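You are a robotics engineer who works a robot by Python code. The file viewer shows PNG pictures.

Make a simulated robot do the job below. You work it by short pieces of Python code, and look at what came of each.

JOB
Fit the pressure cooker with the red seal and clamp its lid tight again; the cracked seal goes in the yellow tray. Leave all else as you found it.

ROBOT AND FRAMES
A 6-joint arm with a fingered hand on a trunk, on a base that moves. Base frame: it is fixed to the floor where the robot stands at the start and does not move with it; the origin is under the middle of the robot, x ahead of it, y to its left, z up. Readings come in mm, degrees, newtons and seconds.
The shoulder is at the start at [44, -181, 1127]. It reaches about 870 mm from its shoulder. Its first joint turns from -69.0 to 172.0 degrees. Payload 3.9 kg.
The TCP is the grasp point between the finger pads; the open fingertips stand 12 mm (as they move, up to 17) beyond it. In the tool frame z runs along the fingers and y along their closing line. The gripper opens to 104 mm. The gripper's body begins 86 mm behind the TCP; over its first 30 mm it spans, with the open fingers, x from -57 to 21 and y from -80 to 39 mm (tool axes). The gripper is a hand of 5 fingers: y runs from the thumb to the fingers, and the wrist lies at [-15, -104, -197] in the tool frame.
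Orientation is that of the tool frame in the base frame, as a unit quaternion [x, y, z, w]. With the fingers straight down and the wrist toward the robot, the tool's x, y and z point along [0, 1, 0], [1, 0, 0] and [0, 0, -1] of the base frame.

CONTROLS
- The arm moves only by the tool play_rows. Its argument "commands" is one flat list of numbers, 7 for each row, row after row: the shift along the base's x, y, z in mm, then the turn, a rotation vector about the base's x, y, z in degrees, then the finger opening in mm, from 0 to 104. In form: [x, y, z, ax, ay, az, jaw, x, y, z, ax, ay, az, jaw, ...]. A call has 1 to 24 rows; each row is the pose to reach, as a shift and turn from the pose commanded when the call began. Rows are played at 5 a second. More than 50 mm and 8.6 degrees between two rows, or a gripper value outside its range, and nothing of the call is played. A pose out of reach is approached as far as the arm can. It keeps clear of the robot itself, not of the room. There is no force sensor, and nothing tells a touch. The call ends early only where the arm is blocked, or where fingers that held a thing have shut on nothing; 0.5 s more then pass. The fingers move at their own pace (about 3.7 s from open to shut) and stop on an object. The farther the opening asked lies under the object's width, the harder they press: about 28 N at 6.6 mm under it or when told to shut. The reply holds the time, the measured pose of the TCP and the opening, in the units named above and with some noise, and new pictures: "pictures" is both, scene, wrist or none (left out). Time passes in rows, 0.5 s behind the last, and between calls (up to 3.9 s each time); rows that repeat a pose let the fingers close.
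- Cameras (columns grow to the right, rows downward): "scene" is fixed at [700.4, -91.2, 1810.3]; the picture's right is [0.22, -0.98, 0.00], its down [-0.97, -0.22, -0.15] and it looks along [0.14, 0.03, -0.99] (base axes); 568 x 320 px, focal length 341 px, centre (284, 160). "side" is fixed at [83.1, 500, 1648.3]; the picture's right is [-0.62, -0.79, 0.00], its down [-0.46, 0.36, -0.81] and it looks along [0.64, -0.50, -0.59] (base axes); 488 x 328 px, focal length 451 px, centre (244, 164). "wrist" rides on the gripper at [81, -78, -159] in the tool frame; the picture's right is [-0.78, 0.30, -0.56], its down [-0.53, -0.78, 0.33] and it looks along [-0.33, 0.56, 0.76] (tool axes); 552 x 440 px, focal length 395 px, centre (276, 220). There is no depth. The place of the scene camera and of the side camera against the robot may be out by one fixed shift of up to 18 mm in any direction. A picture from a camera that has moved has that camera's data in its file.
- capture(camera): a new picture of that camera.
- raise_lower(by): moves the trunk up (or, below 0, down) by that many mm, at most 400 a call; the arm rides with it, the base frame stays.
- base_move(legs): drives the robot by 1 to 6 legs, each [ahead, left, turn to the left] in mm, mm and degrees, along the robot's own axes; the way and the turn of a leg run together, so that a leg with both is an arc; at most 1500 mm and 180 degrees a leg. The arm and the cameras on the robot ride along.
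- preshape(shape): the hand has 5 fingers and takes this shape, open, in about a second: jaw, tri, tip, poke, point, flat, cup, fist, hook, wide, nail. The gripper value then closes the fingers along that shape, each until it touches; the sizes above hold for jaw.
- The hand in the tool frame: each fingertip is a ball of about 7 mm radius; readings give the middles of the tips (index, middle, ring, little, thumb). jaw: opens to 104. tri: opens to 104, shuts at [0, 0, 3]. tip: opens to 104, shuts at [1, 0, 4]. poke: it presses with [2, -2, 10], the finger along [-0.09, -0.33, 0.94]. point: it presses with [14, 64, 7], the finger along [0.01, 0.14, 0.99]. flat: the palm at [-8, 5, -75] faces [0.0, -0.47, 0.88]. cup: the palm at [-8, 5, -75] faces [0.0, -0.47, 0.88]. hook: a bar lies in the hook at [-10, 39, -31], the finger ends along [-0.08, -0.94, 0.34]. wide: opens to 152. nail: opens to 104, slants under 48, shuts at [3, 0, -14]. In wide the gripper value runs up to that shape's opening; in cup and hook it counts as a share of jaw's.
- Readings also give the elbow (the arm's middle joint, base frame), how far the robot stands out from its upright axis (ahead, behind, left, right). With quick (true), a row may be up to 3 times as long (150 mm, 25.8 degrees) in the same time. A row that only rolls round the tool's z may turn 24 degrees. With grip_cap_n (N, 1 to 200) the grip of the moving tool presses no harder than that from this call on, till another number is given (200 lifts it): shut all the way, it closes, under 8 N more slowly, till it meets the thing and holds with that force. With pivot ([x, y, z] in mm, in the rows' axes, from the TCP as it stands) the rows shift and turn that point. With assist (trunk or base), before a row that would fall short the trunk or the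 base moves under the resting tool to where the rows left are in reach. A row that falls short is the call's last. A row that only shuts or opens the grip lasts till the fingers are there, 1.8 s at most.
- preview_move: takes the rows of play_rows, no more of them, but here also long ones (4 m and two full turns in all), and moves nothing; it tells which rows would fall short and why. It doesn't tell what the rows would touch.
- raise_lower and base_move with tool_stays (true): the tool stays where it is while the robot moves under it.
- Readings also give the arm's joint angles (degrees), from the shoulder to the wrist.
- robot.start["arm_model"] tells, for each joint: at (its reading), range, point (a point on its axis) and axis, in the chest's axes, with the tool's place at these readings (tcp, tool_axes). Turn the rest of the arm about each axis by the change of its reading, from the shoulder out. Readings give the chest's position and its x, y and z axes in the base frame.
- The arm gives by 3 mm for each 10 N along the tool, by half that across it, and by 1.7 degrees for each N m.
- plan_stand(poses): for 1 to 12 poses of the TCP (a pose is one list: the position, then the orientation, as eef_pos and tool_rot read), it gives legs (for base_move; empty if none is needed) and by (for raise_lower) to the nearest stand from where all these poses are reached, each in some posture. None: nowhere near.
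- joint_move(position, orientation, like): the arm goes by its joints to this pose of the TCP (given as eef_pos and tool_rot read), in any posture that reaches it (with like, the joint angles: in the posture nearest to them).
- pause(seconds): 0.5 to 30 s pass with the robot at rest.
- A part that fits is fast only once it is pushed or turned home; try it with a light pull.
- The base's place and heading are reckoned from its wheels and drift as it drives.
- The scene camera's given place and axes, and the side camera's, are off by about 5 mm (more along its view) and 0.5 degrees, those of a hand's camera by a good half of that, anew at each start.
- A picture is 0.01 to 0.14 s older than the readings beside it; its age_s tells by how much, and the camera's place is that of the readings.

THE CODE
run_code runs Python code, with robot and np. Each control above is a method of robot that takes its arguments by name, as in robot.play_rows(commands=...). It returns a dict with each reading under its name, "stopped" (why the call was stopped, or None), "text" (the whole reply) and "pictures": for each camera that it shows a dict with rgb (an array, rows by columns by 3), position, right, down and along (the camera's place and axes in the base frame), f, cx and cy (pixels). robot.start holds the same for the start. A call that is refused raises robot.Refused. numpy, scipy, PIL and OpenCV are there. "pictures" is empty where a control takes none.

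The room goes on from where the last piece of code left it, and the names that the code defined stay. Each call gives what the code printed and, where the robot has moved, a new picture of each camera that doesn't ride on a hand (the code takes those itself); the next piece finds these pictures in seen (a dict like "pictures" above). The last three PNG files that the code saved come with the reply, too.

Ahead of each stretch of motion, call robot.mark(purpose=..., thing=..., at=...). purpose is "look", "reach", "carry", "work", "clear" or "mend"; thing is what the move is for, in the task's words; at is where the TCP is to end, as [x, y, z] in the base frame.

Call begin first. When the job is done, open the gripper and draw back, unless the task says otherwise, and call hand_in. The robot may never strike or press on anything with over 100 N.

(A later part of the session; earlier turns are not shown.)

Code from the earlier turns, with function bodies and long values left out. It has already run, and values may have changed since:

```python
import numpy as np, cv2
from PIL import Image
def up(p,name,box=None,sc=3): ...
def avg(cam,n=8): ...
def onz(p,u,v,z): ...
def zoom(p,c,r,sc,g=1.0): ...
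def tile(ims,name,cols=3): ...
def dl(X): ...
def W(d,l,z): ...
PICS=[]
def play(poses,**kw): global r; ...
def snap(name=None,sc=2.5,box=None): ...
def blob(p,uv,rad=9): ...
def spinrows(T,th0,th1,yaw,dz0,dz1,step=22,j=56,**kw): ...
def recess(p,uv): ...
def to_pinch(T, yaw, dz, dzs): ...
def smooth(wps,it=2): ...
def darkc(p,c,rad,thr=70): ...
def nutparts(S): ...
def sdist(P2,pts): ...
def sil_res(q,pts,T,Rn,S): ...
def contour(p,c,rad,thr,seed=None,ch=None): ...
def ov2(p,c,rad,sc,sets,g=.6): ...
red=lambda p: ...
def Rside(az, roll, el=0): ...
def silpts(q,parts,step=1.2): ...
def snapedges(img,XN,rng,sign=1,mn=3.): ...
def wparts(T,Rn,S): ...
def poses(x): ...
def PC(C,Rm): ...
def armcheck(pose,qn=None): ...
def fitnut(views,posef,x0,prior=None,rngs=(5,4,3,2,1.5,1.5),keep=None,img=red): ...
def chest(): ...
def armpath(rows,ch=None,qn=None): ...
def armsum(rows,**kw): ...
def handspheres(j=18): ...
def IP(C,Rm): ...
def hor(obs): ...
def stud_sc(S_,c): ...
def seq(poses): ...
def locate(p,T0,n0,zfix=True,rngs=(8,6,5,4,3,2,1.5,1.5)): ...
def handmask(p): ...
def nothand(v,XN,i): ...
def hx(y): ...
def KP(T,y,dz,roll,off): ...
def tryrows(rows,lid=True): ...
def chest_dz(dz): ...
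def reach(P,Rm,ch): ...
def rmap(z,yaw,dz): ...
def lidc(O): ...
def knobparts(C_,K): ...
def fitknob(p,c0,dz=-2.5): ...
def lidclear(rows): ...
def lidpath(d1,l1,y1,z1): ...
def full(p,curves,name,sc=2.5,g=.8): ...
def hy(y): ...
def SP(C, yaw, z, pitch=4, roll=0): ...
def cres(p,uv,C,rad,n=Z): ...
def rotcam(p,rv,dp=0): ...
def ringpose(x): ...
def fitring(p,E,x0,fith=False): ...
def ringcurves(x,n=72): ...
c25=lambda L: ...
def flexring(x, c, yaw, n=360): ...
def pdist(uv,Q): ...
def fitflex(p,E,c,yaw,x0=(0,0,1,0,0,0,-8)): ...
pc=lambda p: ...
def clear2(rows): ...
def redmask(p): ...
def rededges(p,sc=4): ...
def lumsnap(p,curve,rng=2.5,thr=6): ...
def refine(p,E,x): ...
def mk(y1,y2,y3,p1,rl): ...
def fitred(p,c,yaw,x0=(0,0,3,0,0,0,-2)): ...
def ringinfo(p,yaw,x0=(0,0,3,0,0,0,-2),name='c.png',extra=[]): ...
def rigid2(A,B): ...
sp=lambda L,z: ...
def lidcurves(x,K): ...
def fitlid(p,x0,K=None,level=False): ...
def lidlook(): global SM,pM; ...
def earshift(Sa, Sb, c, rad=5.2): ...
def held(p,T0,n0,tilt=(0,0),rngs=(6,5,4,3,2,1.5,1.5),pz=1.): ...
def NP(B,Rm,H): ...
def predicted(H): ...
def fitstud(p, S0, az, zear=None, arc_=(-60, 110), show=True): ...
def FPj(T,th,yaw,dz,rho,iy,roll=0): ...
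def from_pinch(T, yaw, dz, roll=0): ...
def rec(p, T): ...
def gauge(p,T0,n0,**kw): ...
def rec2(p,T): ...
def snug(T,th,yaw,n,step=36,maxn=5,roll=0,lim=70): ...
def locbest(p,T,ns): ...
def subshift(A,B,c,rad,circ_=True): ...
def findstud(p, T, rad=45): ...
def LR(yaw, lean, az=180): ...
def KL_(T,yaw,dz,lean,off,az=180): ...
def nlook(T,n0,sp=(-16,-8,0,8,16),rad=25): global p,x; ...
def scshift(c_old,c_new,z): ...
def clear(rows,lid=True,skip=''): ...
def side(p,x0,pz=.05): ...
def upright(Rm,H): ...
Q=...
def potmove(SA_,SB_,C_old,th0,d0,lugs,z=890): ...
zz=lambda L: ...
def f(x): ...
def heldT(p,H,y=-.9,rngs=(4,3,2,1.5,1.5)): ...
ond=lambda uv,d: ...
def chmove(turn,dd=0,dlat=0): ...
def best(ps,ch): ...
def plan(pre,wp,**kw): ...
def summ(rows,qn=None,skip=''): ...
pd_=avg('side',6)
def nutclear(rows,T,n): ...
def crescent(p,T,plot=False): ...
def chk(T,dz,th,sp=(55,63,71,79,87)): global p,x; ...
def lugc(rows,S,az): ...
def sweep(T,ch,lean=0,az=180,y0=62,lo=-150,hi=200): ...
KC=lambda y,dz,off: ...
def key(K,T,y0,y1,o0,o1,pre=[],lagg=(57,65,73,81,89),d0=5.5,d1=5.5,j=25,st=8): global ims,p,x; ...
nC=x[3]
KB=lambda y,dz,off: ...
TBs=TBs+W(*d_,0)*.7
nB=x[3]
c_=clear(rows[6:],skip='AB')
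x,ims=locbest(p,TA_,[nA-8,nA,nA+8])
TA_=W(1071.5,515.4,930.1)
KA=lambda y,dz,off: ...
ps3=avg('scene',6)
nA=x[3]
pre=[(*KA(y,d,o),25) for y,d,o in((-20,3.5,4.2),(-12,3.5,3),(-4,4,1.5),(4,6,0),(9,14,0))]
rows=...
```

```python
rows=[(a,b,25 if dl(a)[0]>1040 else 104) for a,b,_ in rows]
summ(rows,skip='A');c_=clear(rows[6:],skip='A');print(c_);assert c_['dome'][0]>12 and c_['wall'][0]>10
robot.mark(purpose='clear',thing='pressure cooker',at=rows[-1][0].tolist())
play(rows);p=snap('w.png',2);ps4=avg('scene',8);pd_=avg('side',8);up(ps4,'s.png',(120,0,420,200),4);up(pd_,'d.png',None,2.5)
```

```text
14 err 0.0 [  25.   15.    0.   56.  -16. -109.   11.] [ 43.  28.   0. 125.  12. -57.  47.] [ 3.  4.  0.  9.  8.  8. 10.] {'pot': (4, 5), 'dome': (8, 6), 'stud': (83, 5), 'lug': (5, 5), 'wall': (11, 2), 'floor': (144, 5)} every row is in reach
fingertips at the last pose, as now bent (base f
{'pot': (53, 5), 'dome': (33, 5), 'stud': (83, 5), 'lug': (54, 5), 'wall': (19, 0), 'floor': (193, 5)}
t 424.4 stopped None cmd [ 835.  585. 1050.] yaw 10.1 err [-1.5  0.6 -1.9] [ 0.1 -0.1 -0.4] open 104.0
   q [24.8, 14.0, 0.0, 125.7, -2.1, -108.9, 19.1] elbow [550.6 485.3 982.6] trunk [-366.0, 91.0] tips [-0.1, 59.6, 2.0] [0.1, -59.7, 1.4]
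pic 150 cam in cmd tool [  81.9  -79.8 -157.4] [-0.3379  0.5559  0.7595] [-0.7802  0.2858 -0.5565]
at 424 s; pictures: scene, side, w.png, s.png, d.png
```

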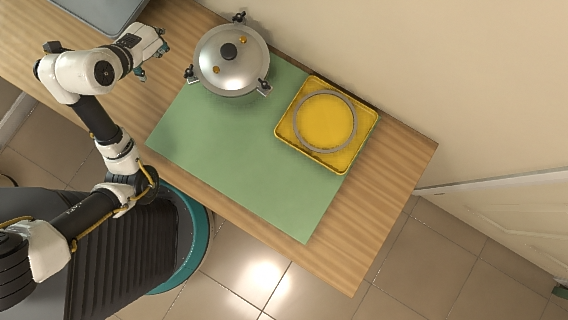

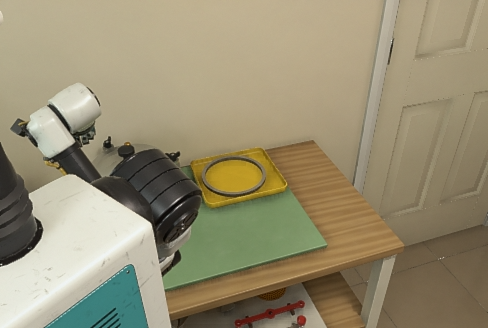

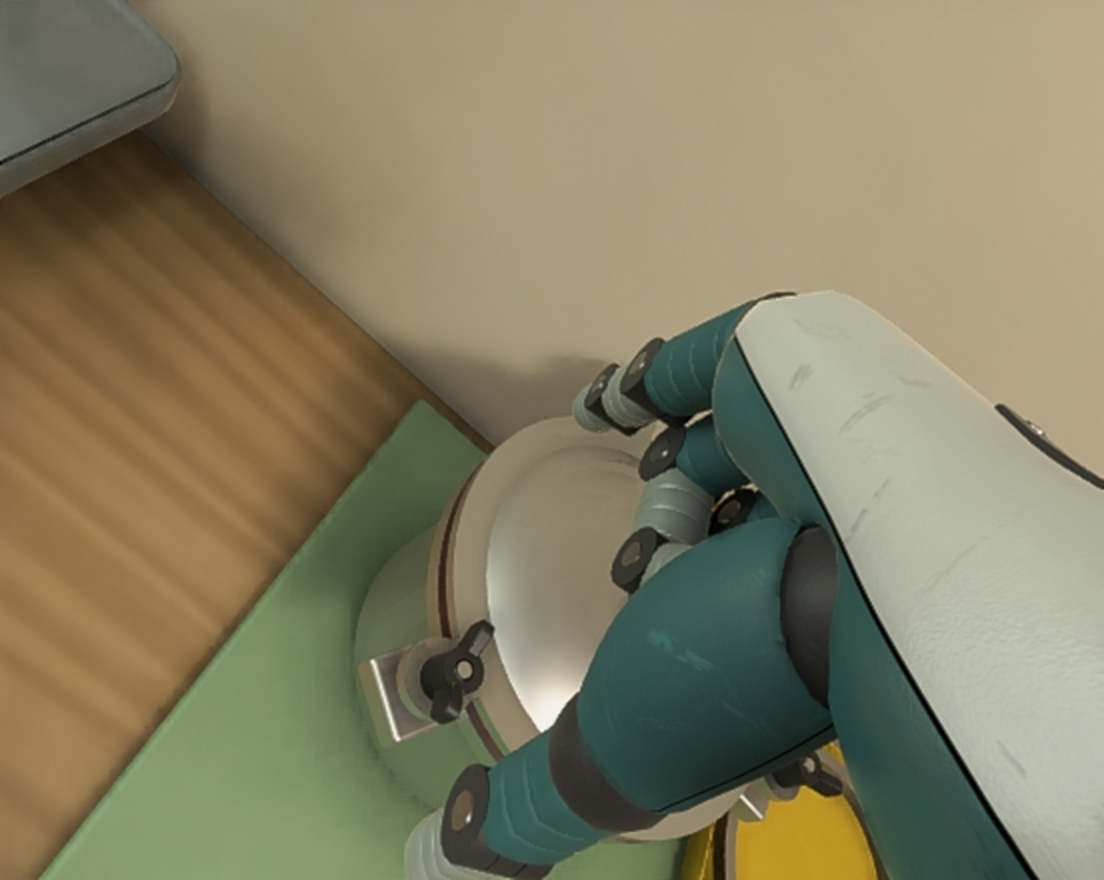

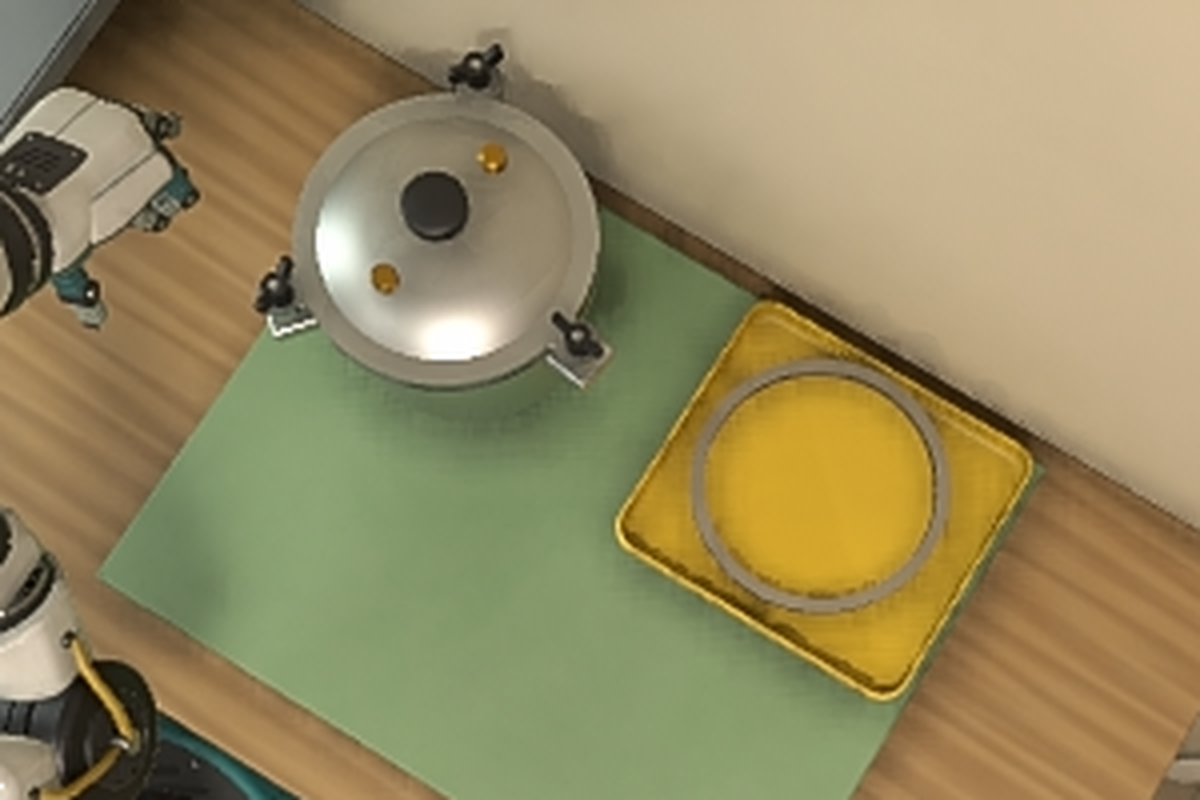

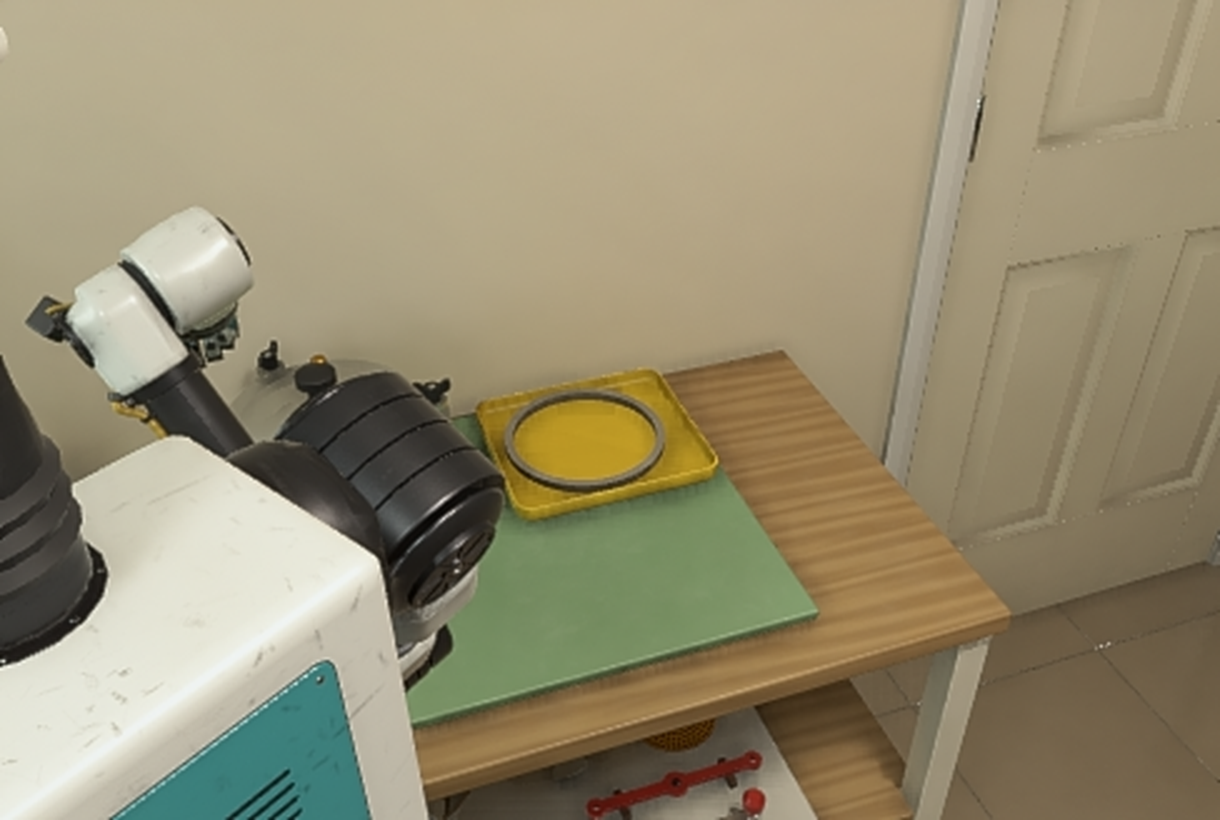

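```python
x,ims=locbest(p,TBs,[86,94,102])
for nm,c in(('B',(189,74)),('C',(265,86))):print(nm,subshift(ps3,ps4,c,8))
tile([zoom(p,(240,305),82,4,.7),zoom(PICS[144],(262,190),82,4,.7),zoom(PICS[137],(150,230),82,4,.7),zoom(PICS[146],(262,220),82,4,.7)],'a.png',2)
st=robot.start['pictures'];print(st.keys())
im=Image.new('RGB',(1136,640+656));im.paste(Image.fromarray(np.asarray(st['scene']['rgb']).astype(np.uint8)).resize((1136,640)),(0,0))
if 'side' in st:im.paste(Image.fromarray(np.asarray(st['side']['rgb']).astype(np.uint8)).resize((976,656)),(0,640))
im.save('b.png')
```

```text
nut [869.2 544.8 929.7  94.9] [(4170, 95), (4172, 95), (4171, 95)]
B [-0.    0.05]
C [0.02 0.01]
dict_keys(['scene', 'wrist', 'side'])
at 424 s; pictures: a.png, b.png
```

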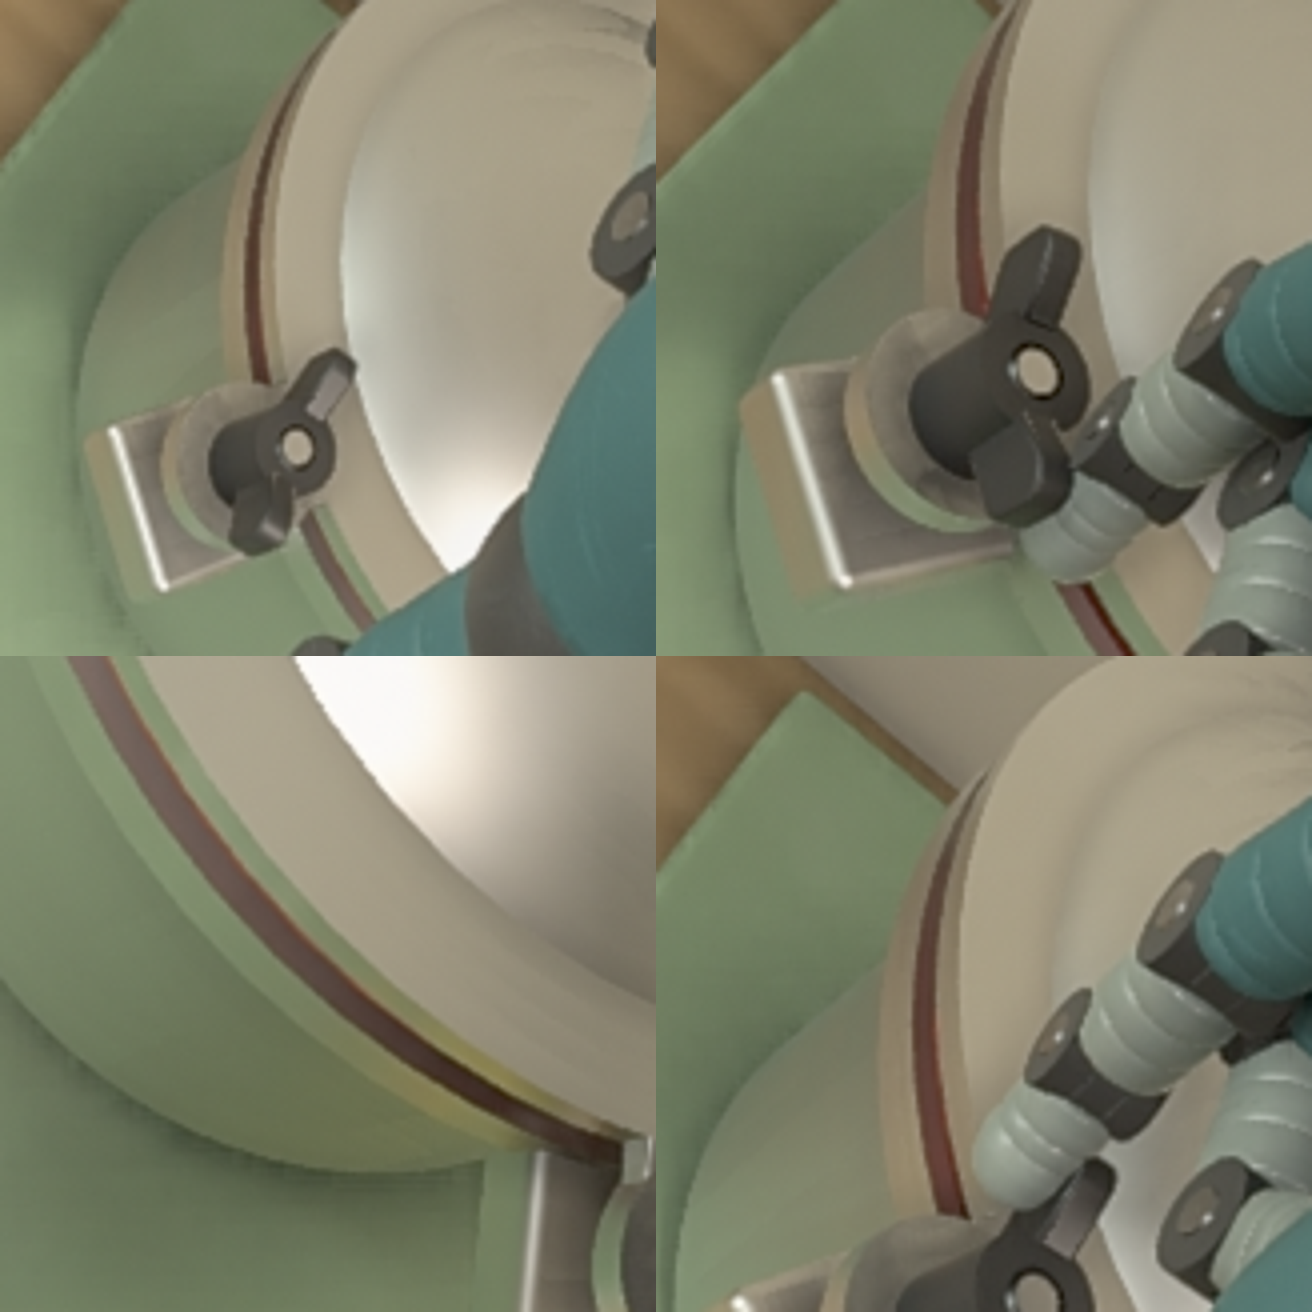

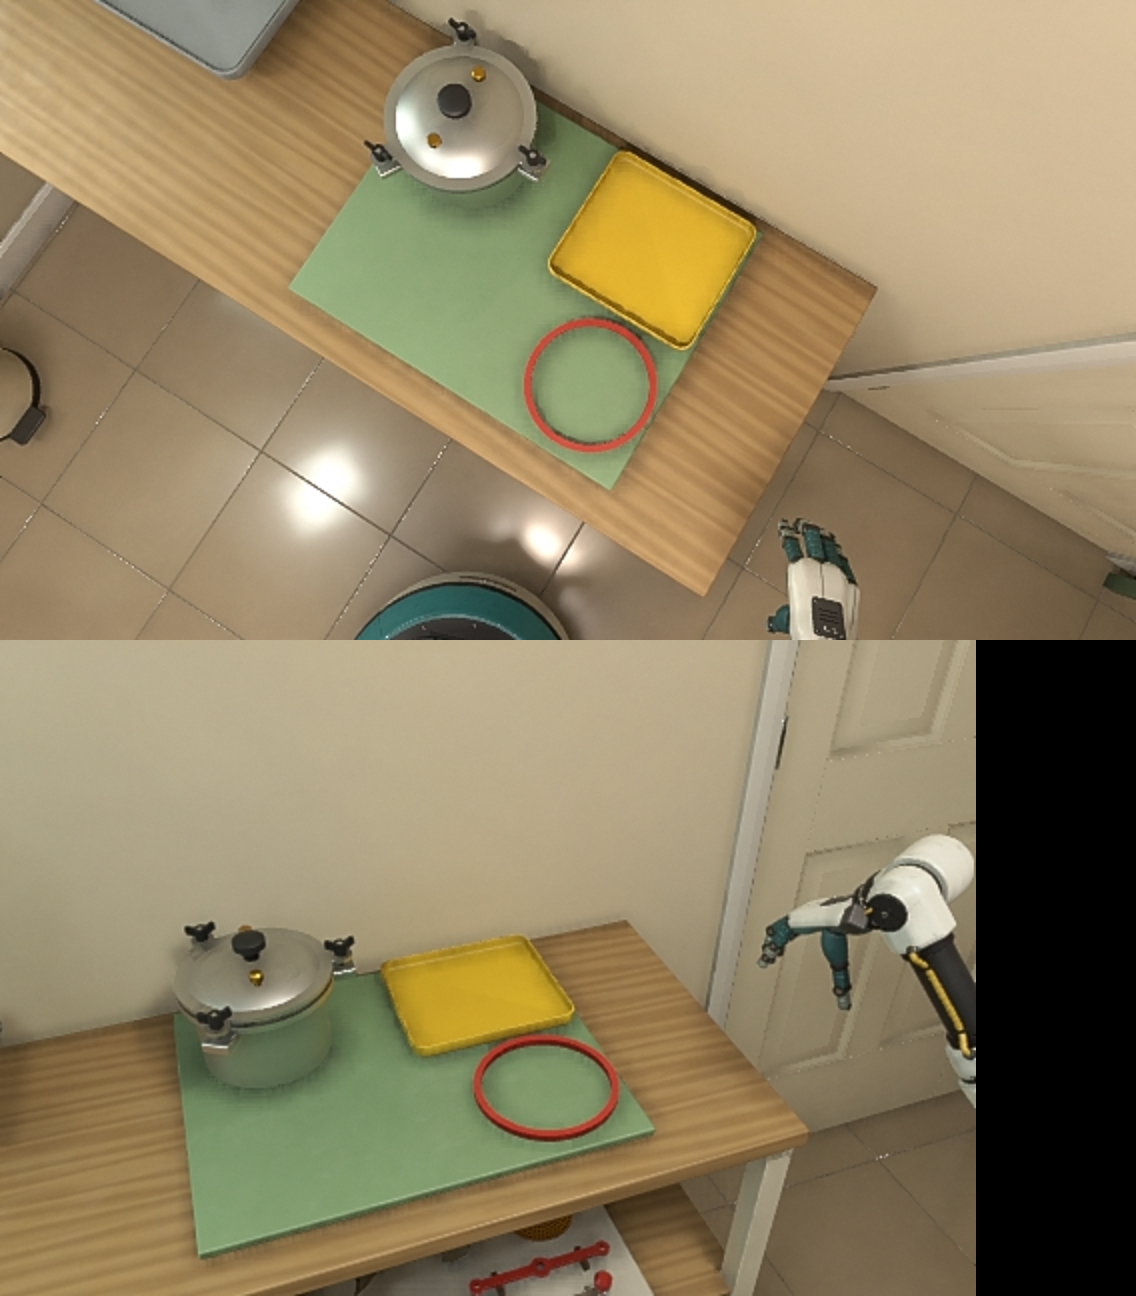

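Request:
hand_in()

```text
Handed in.
```

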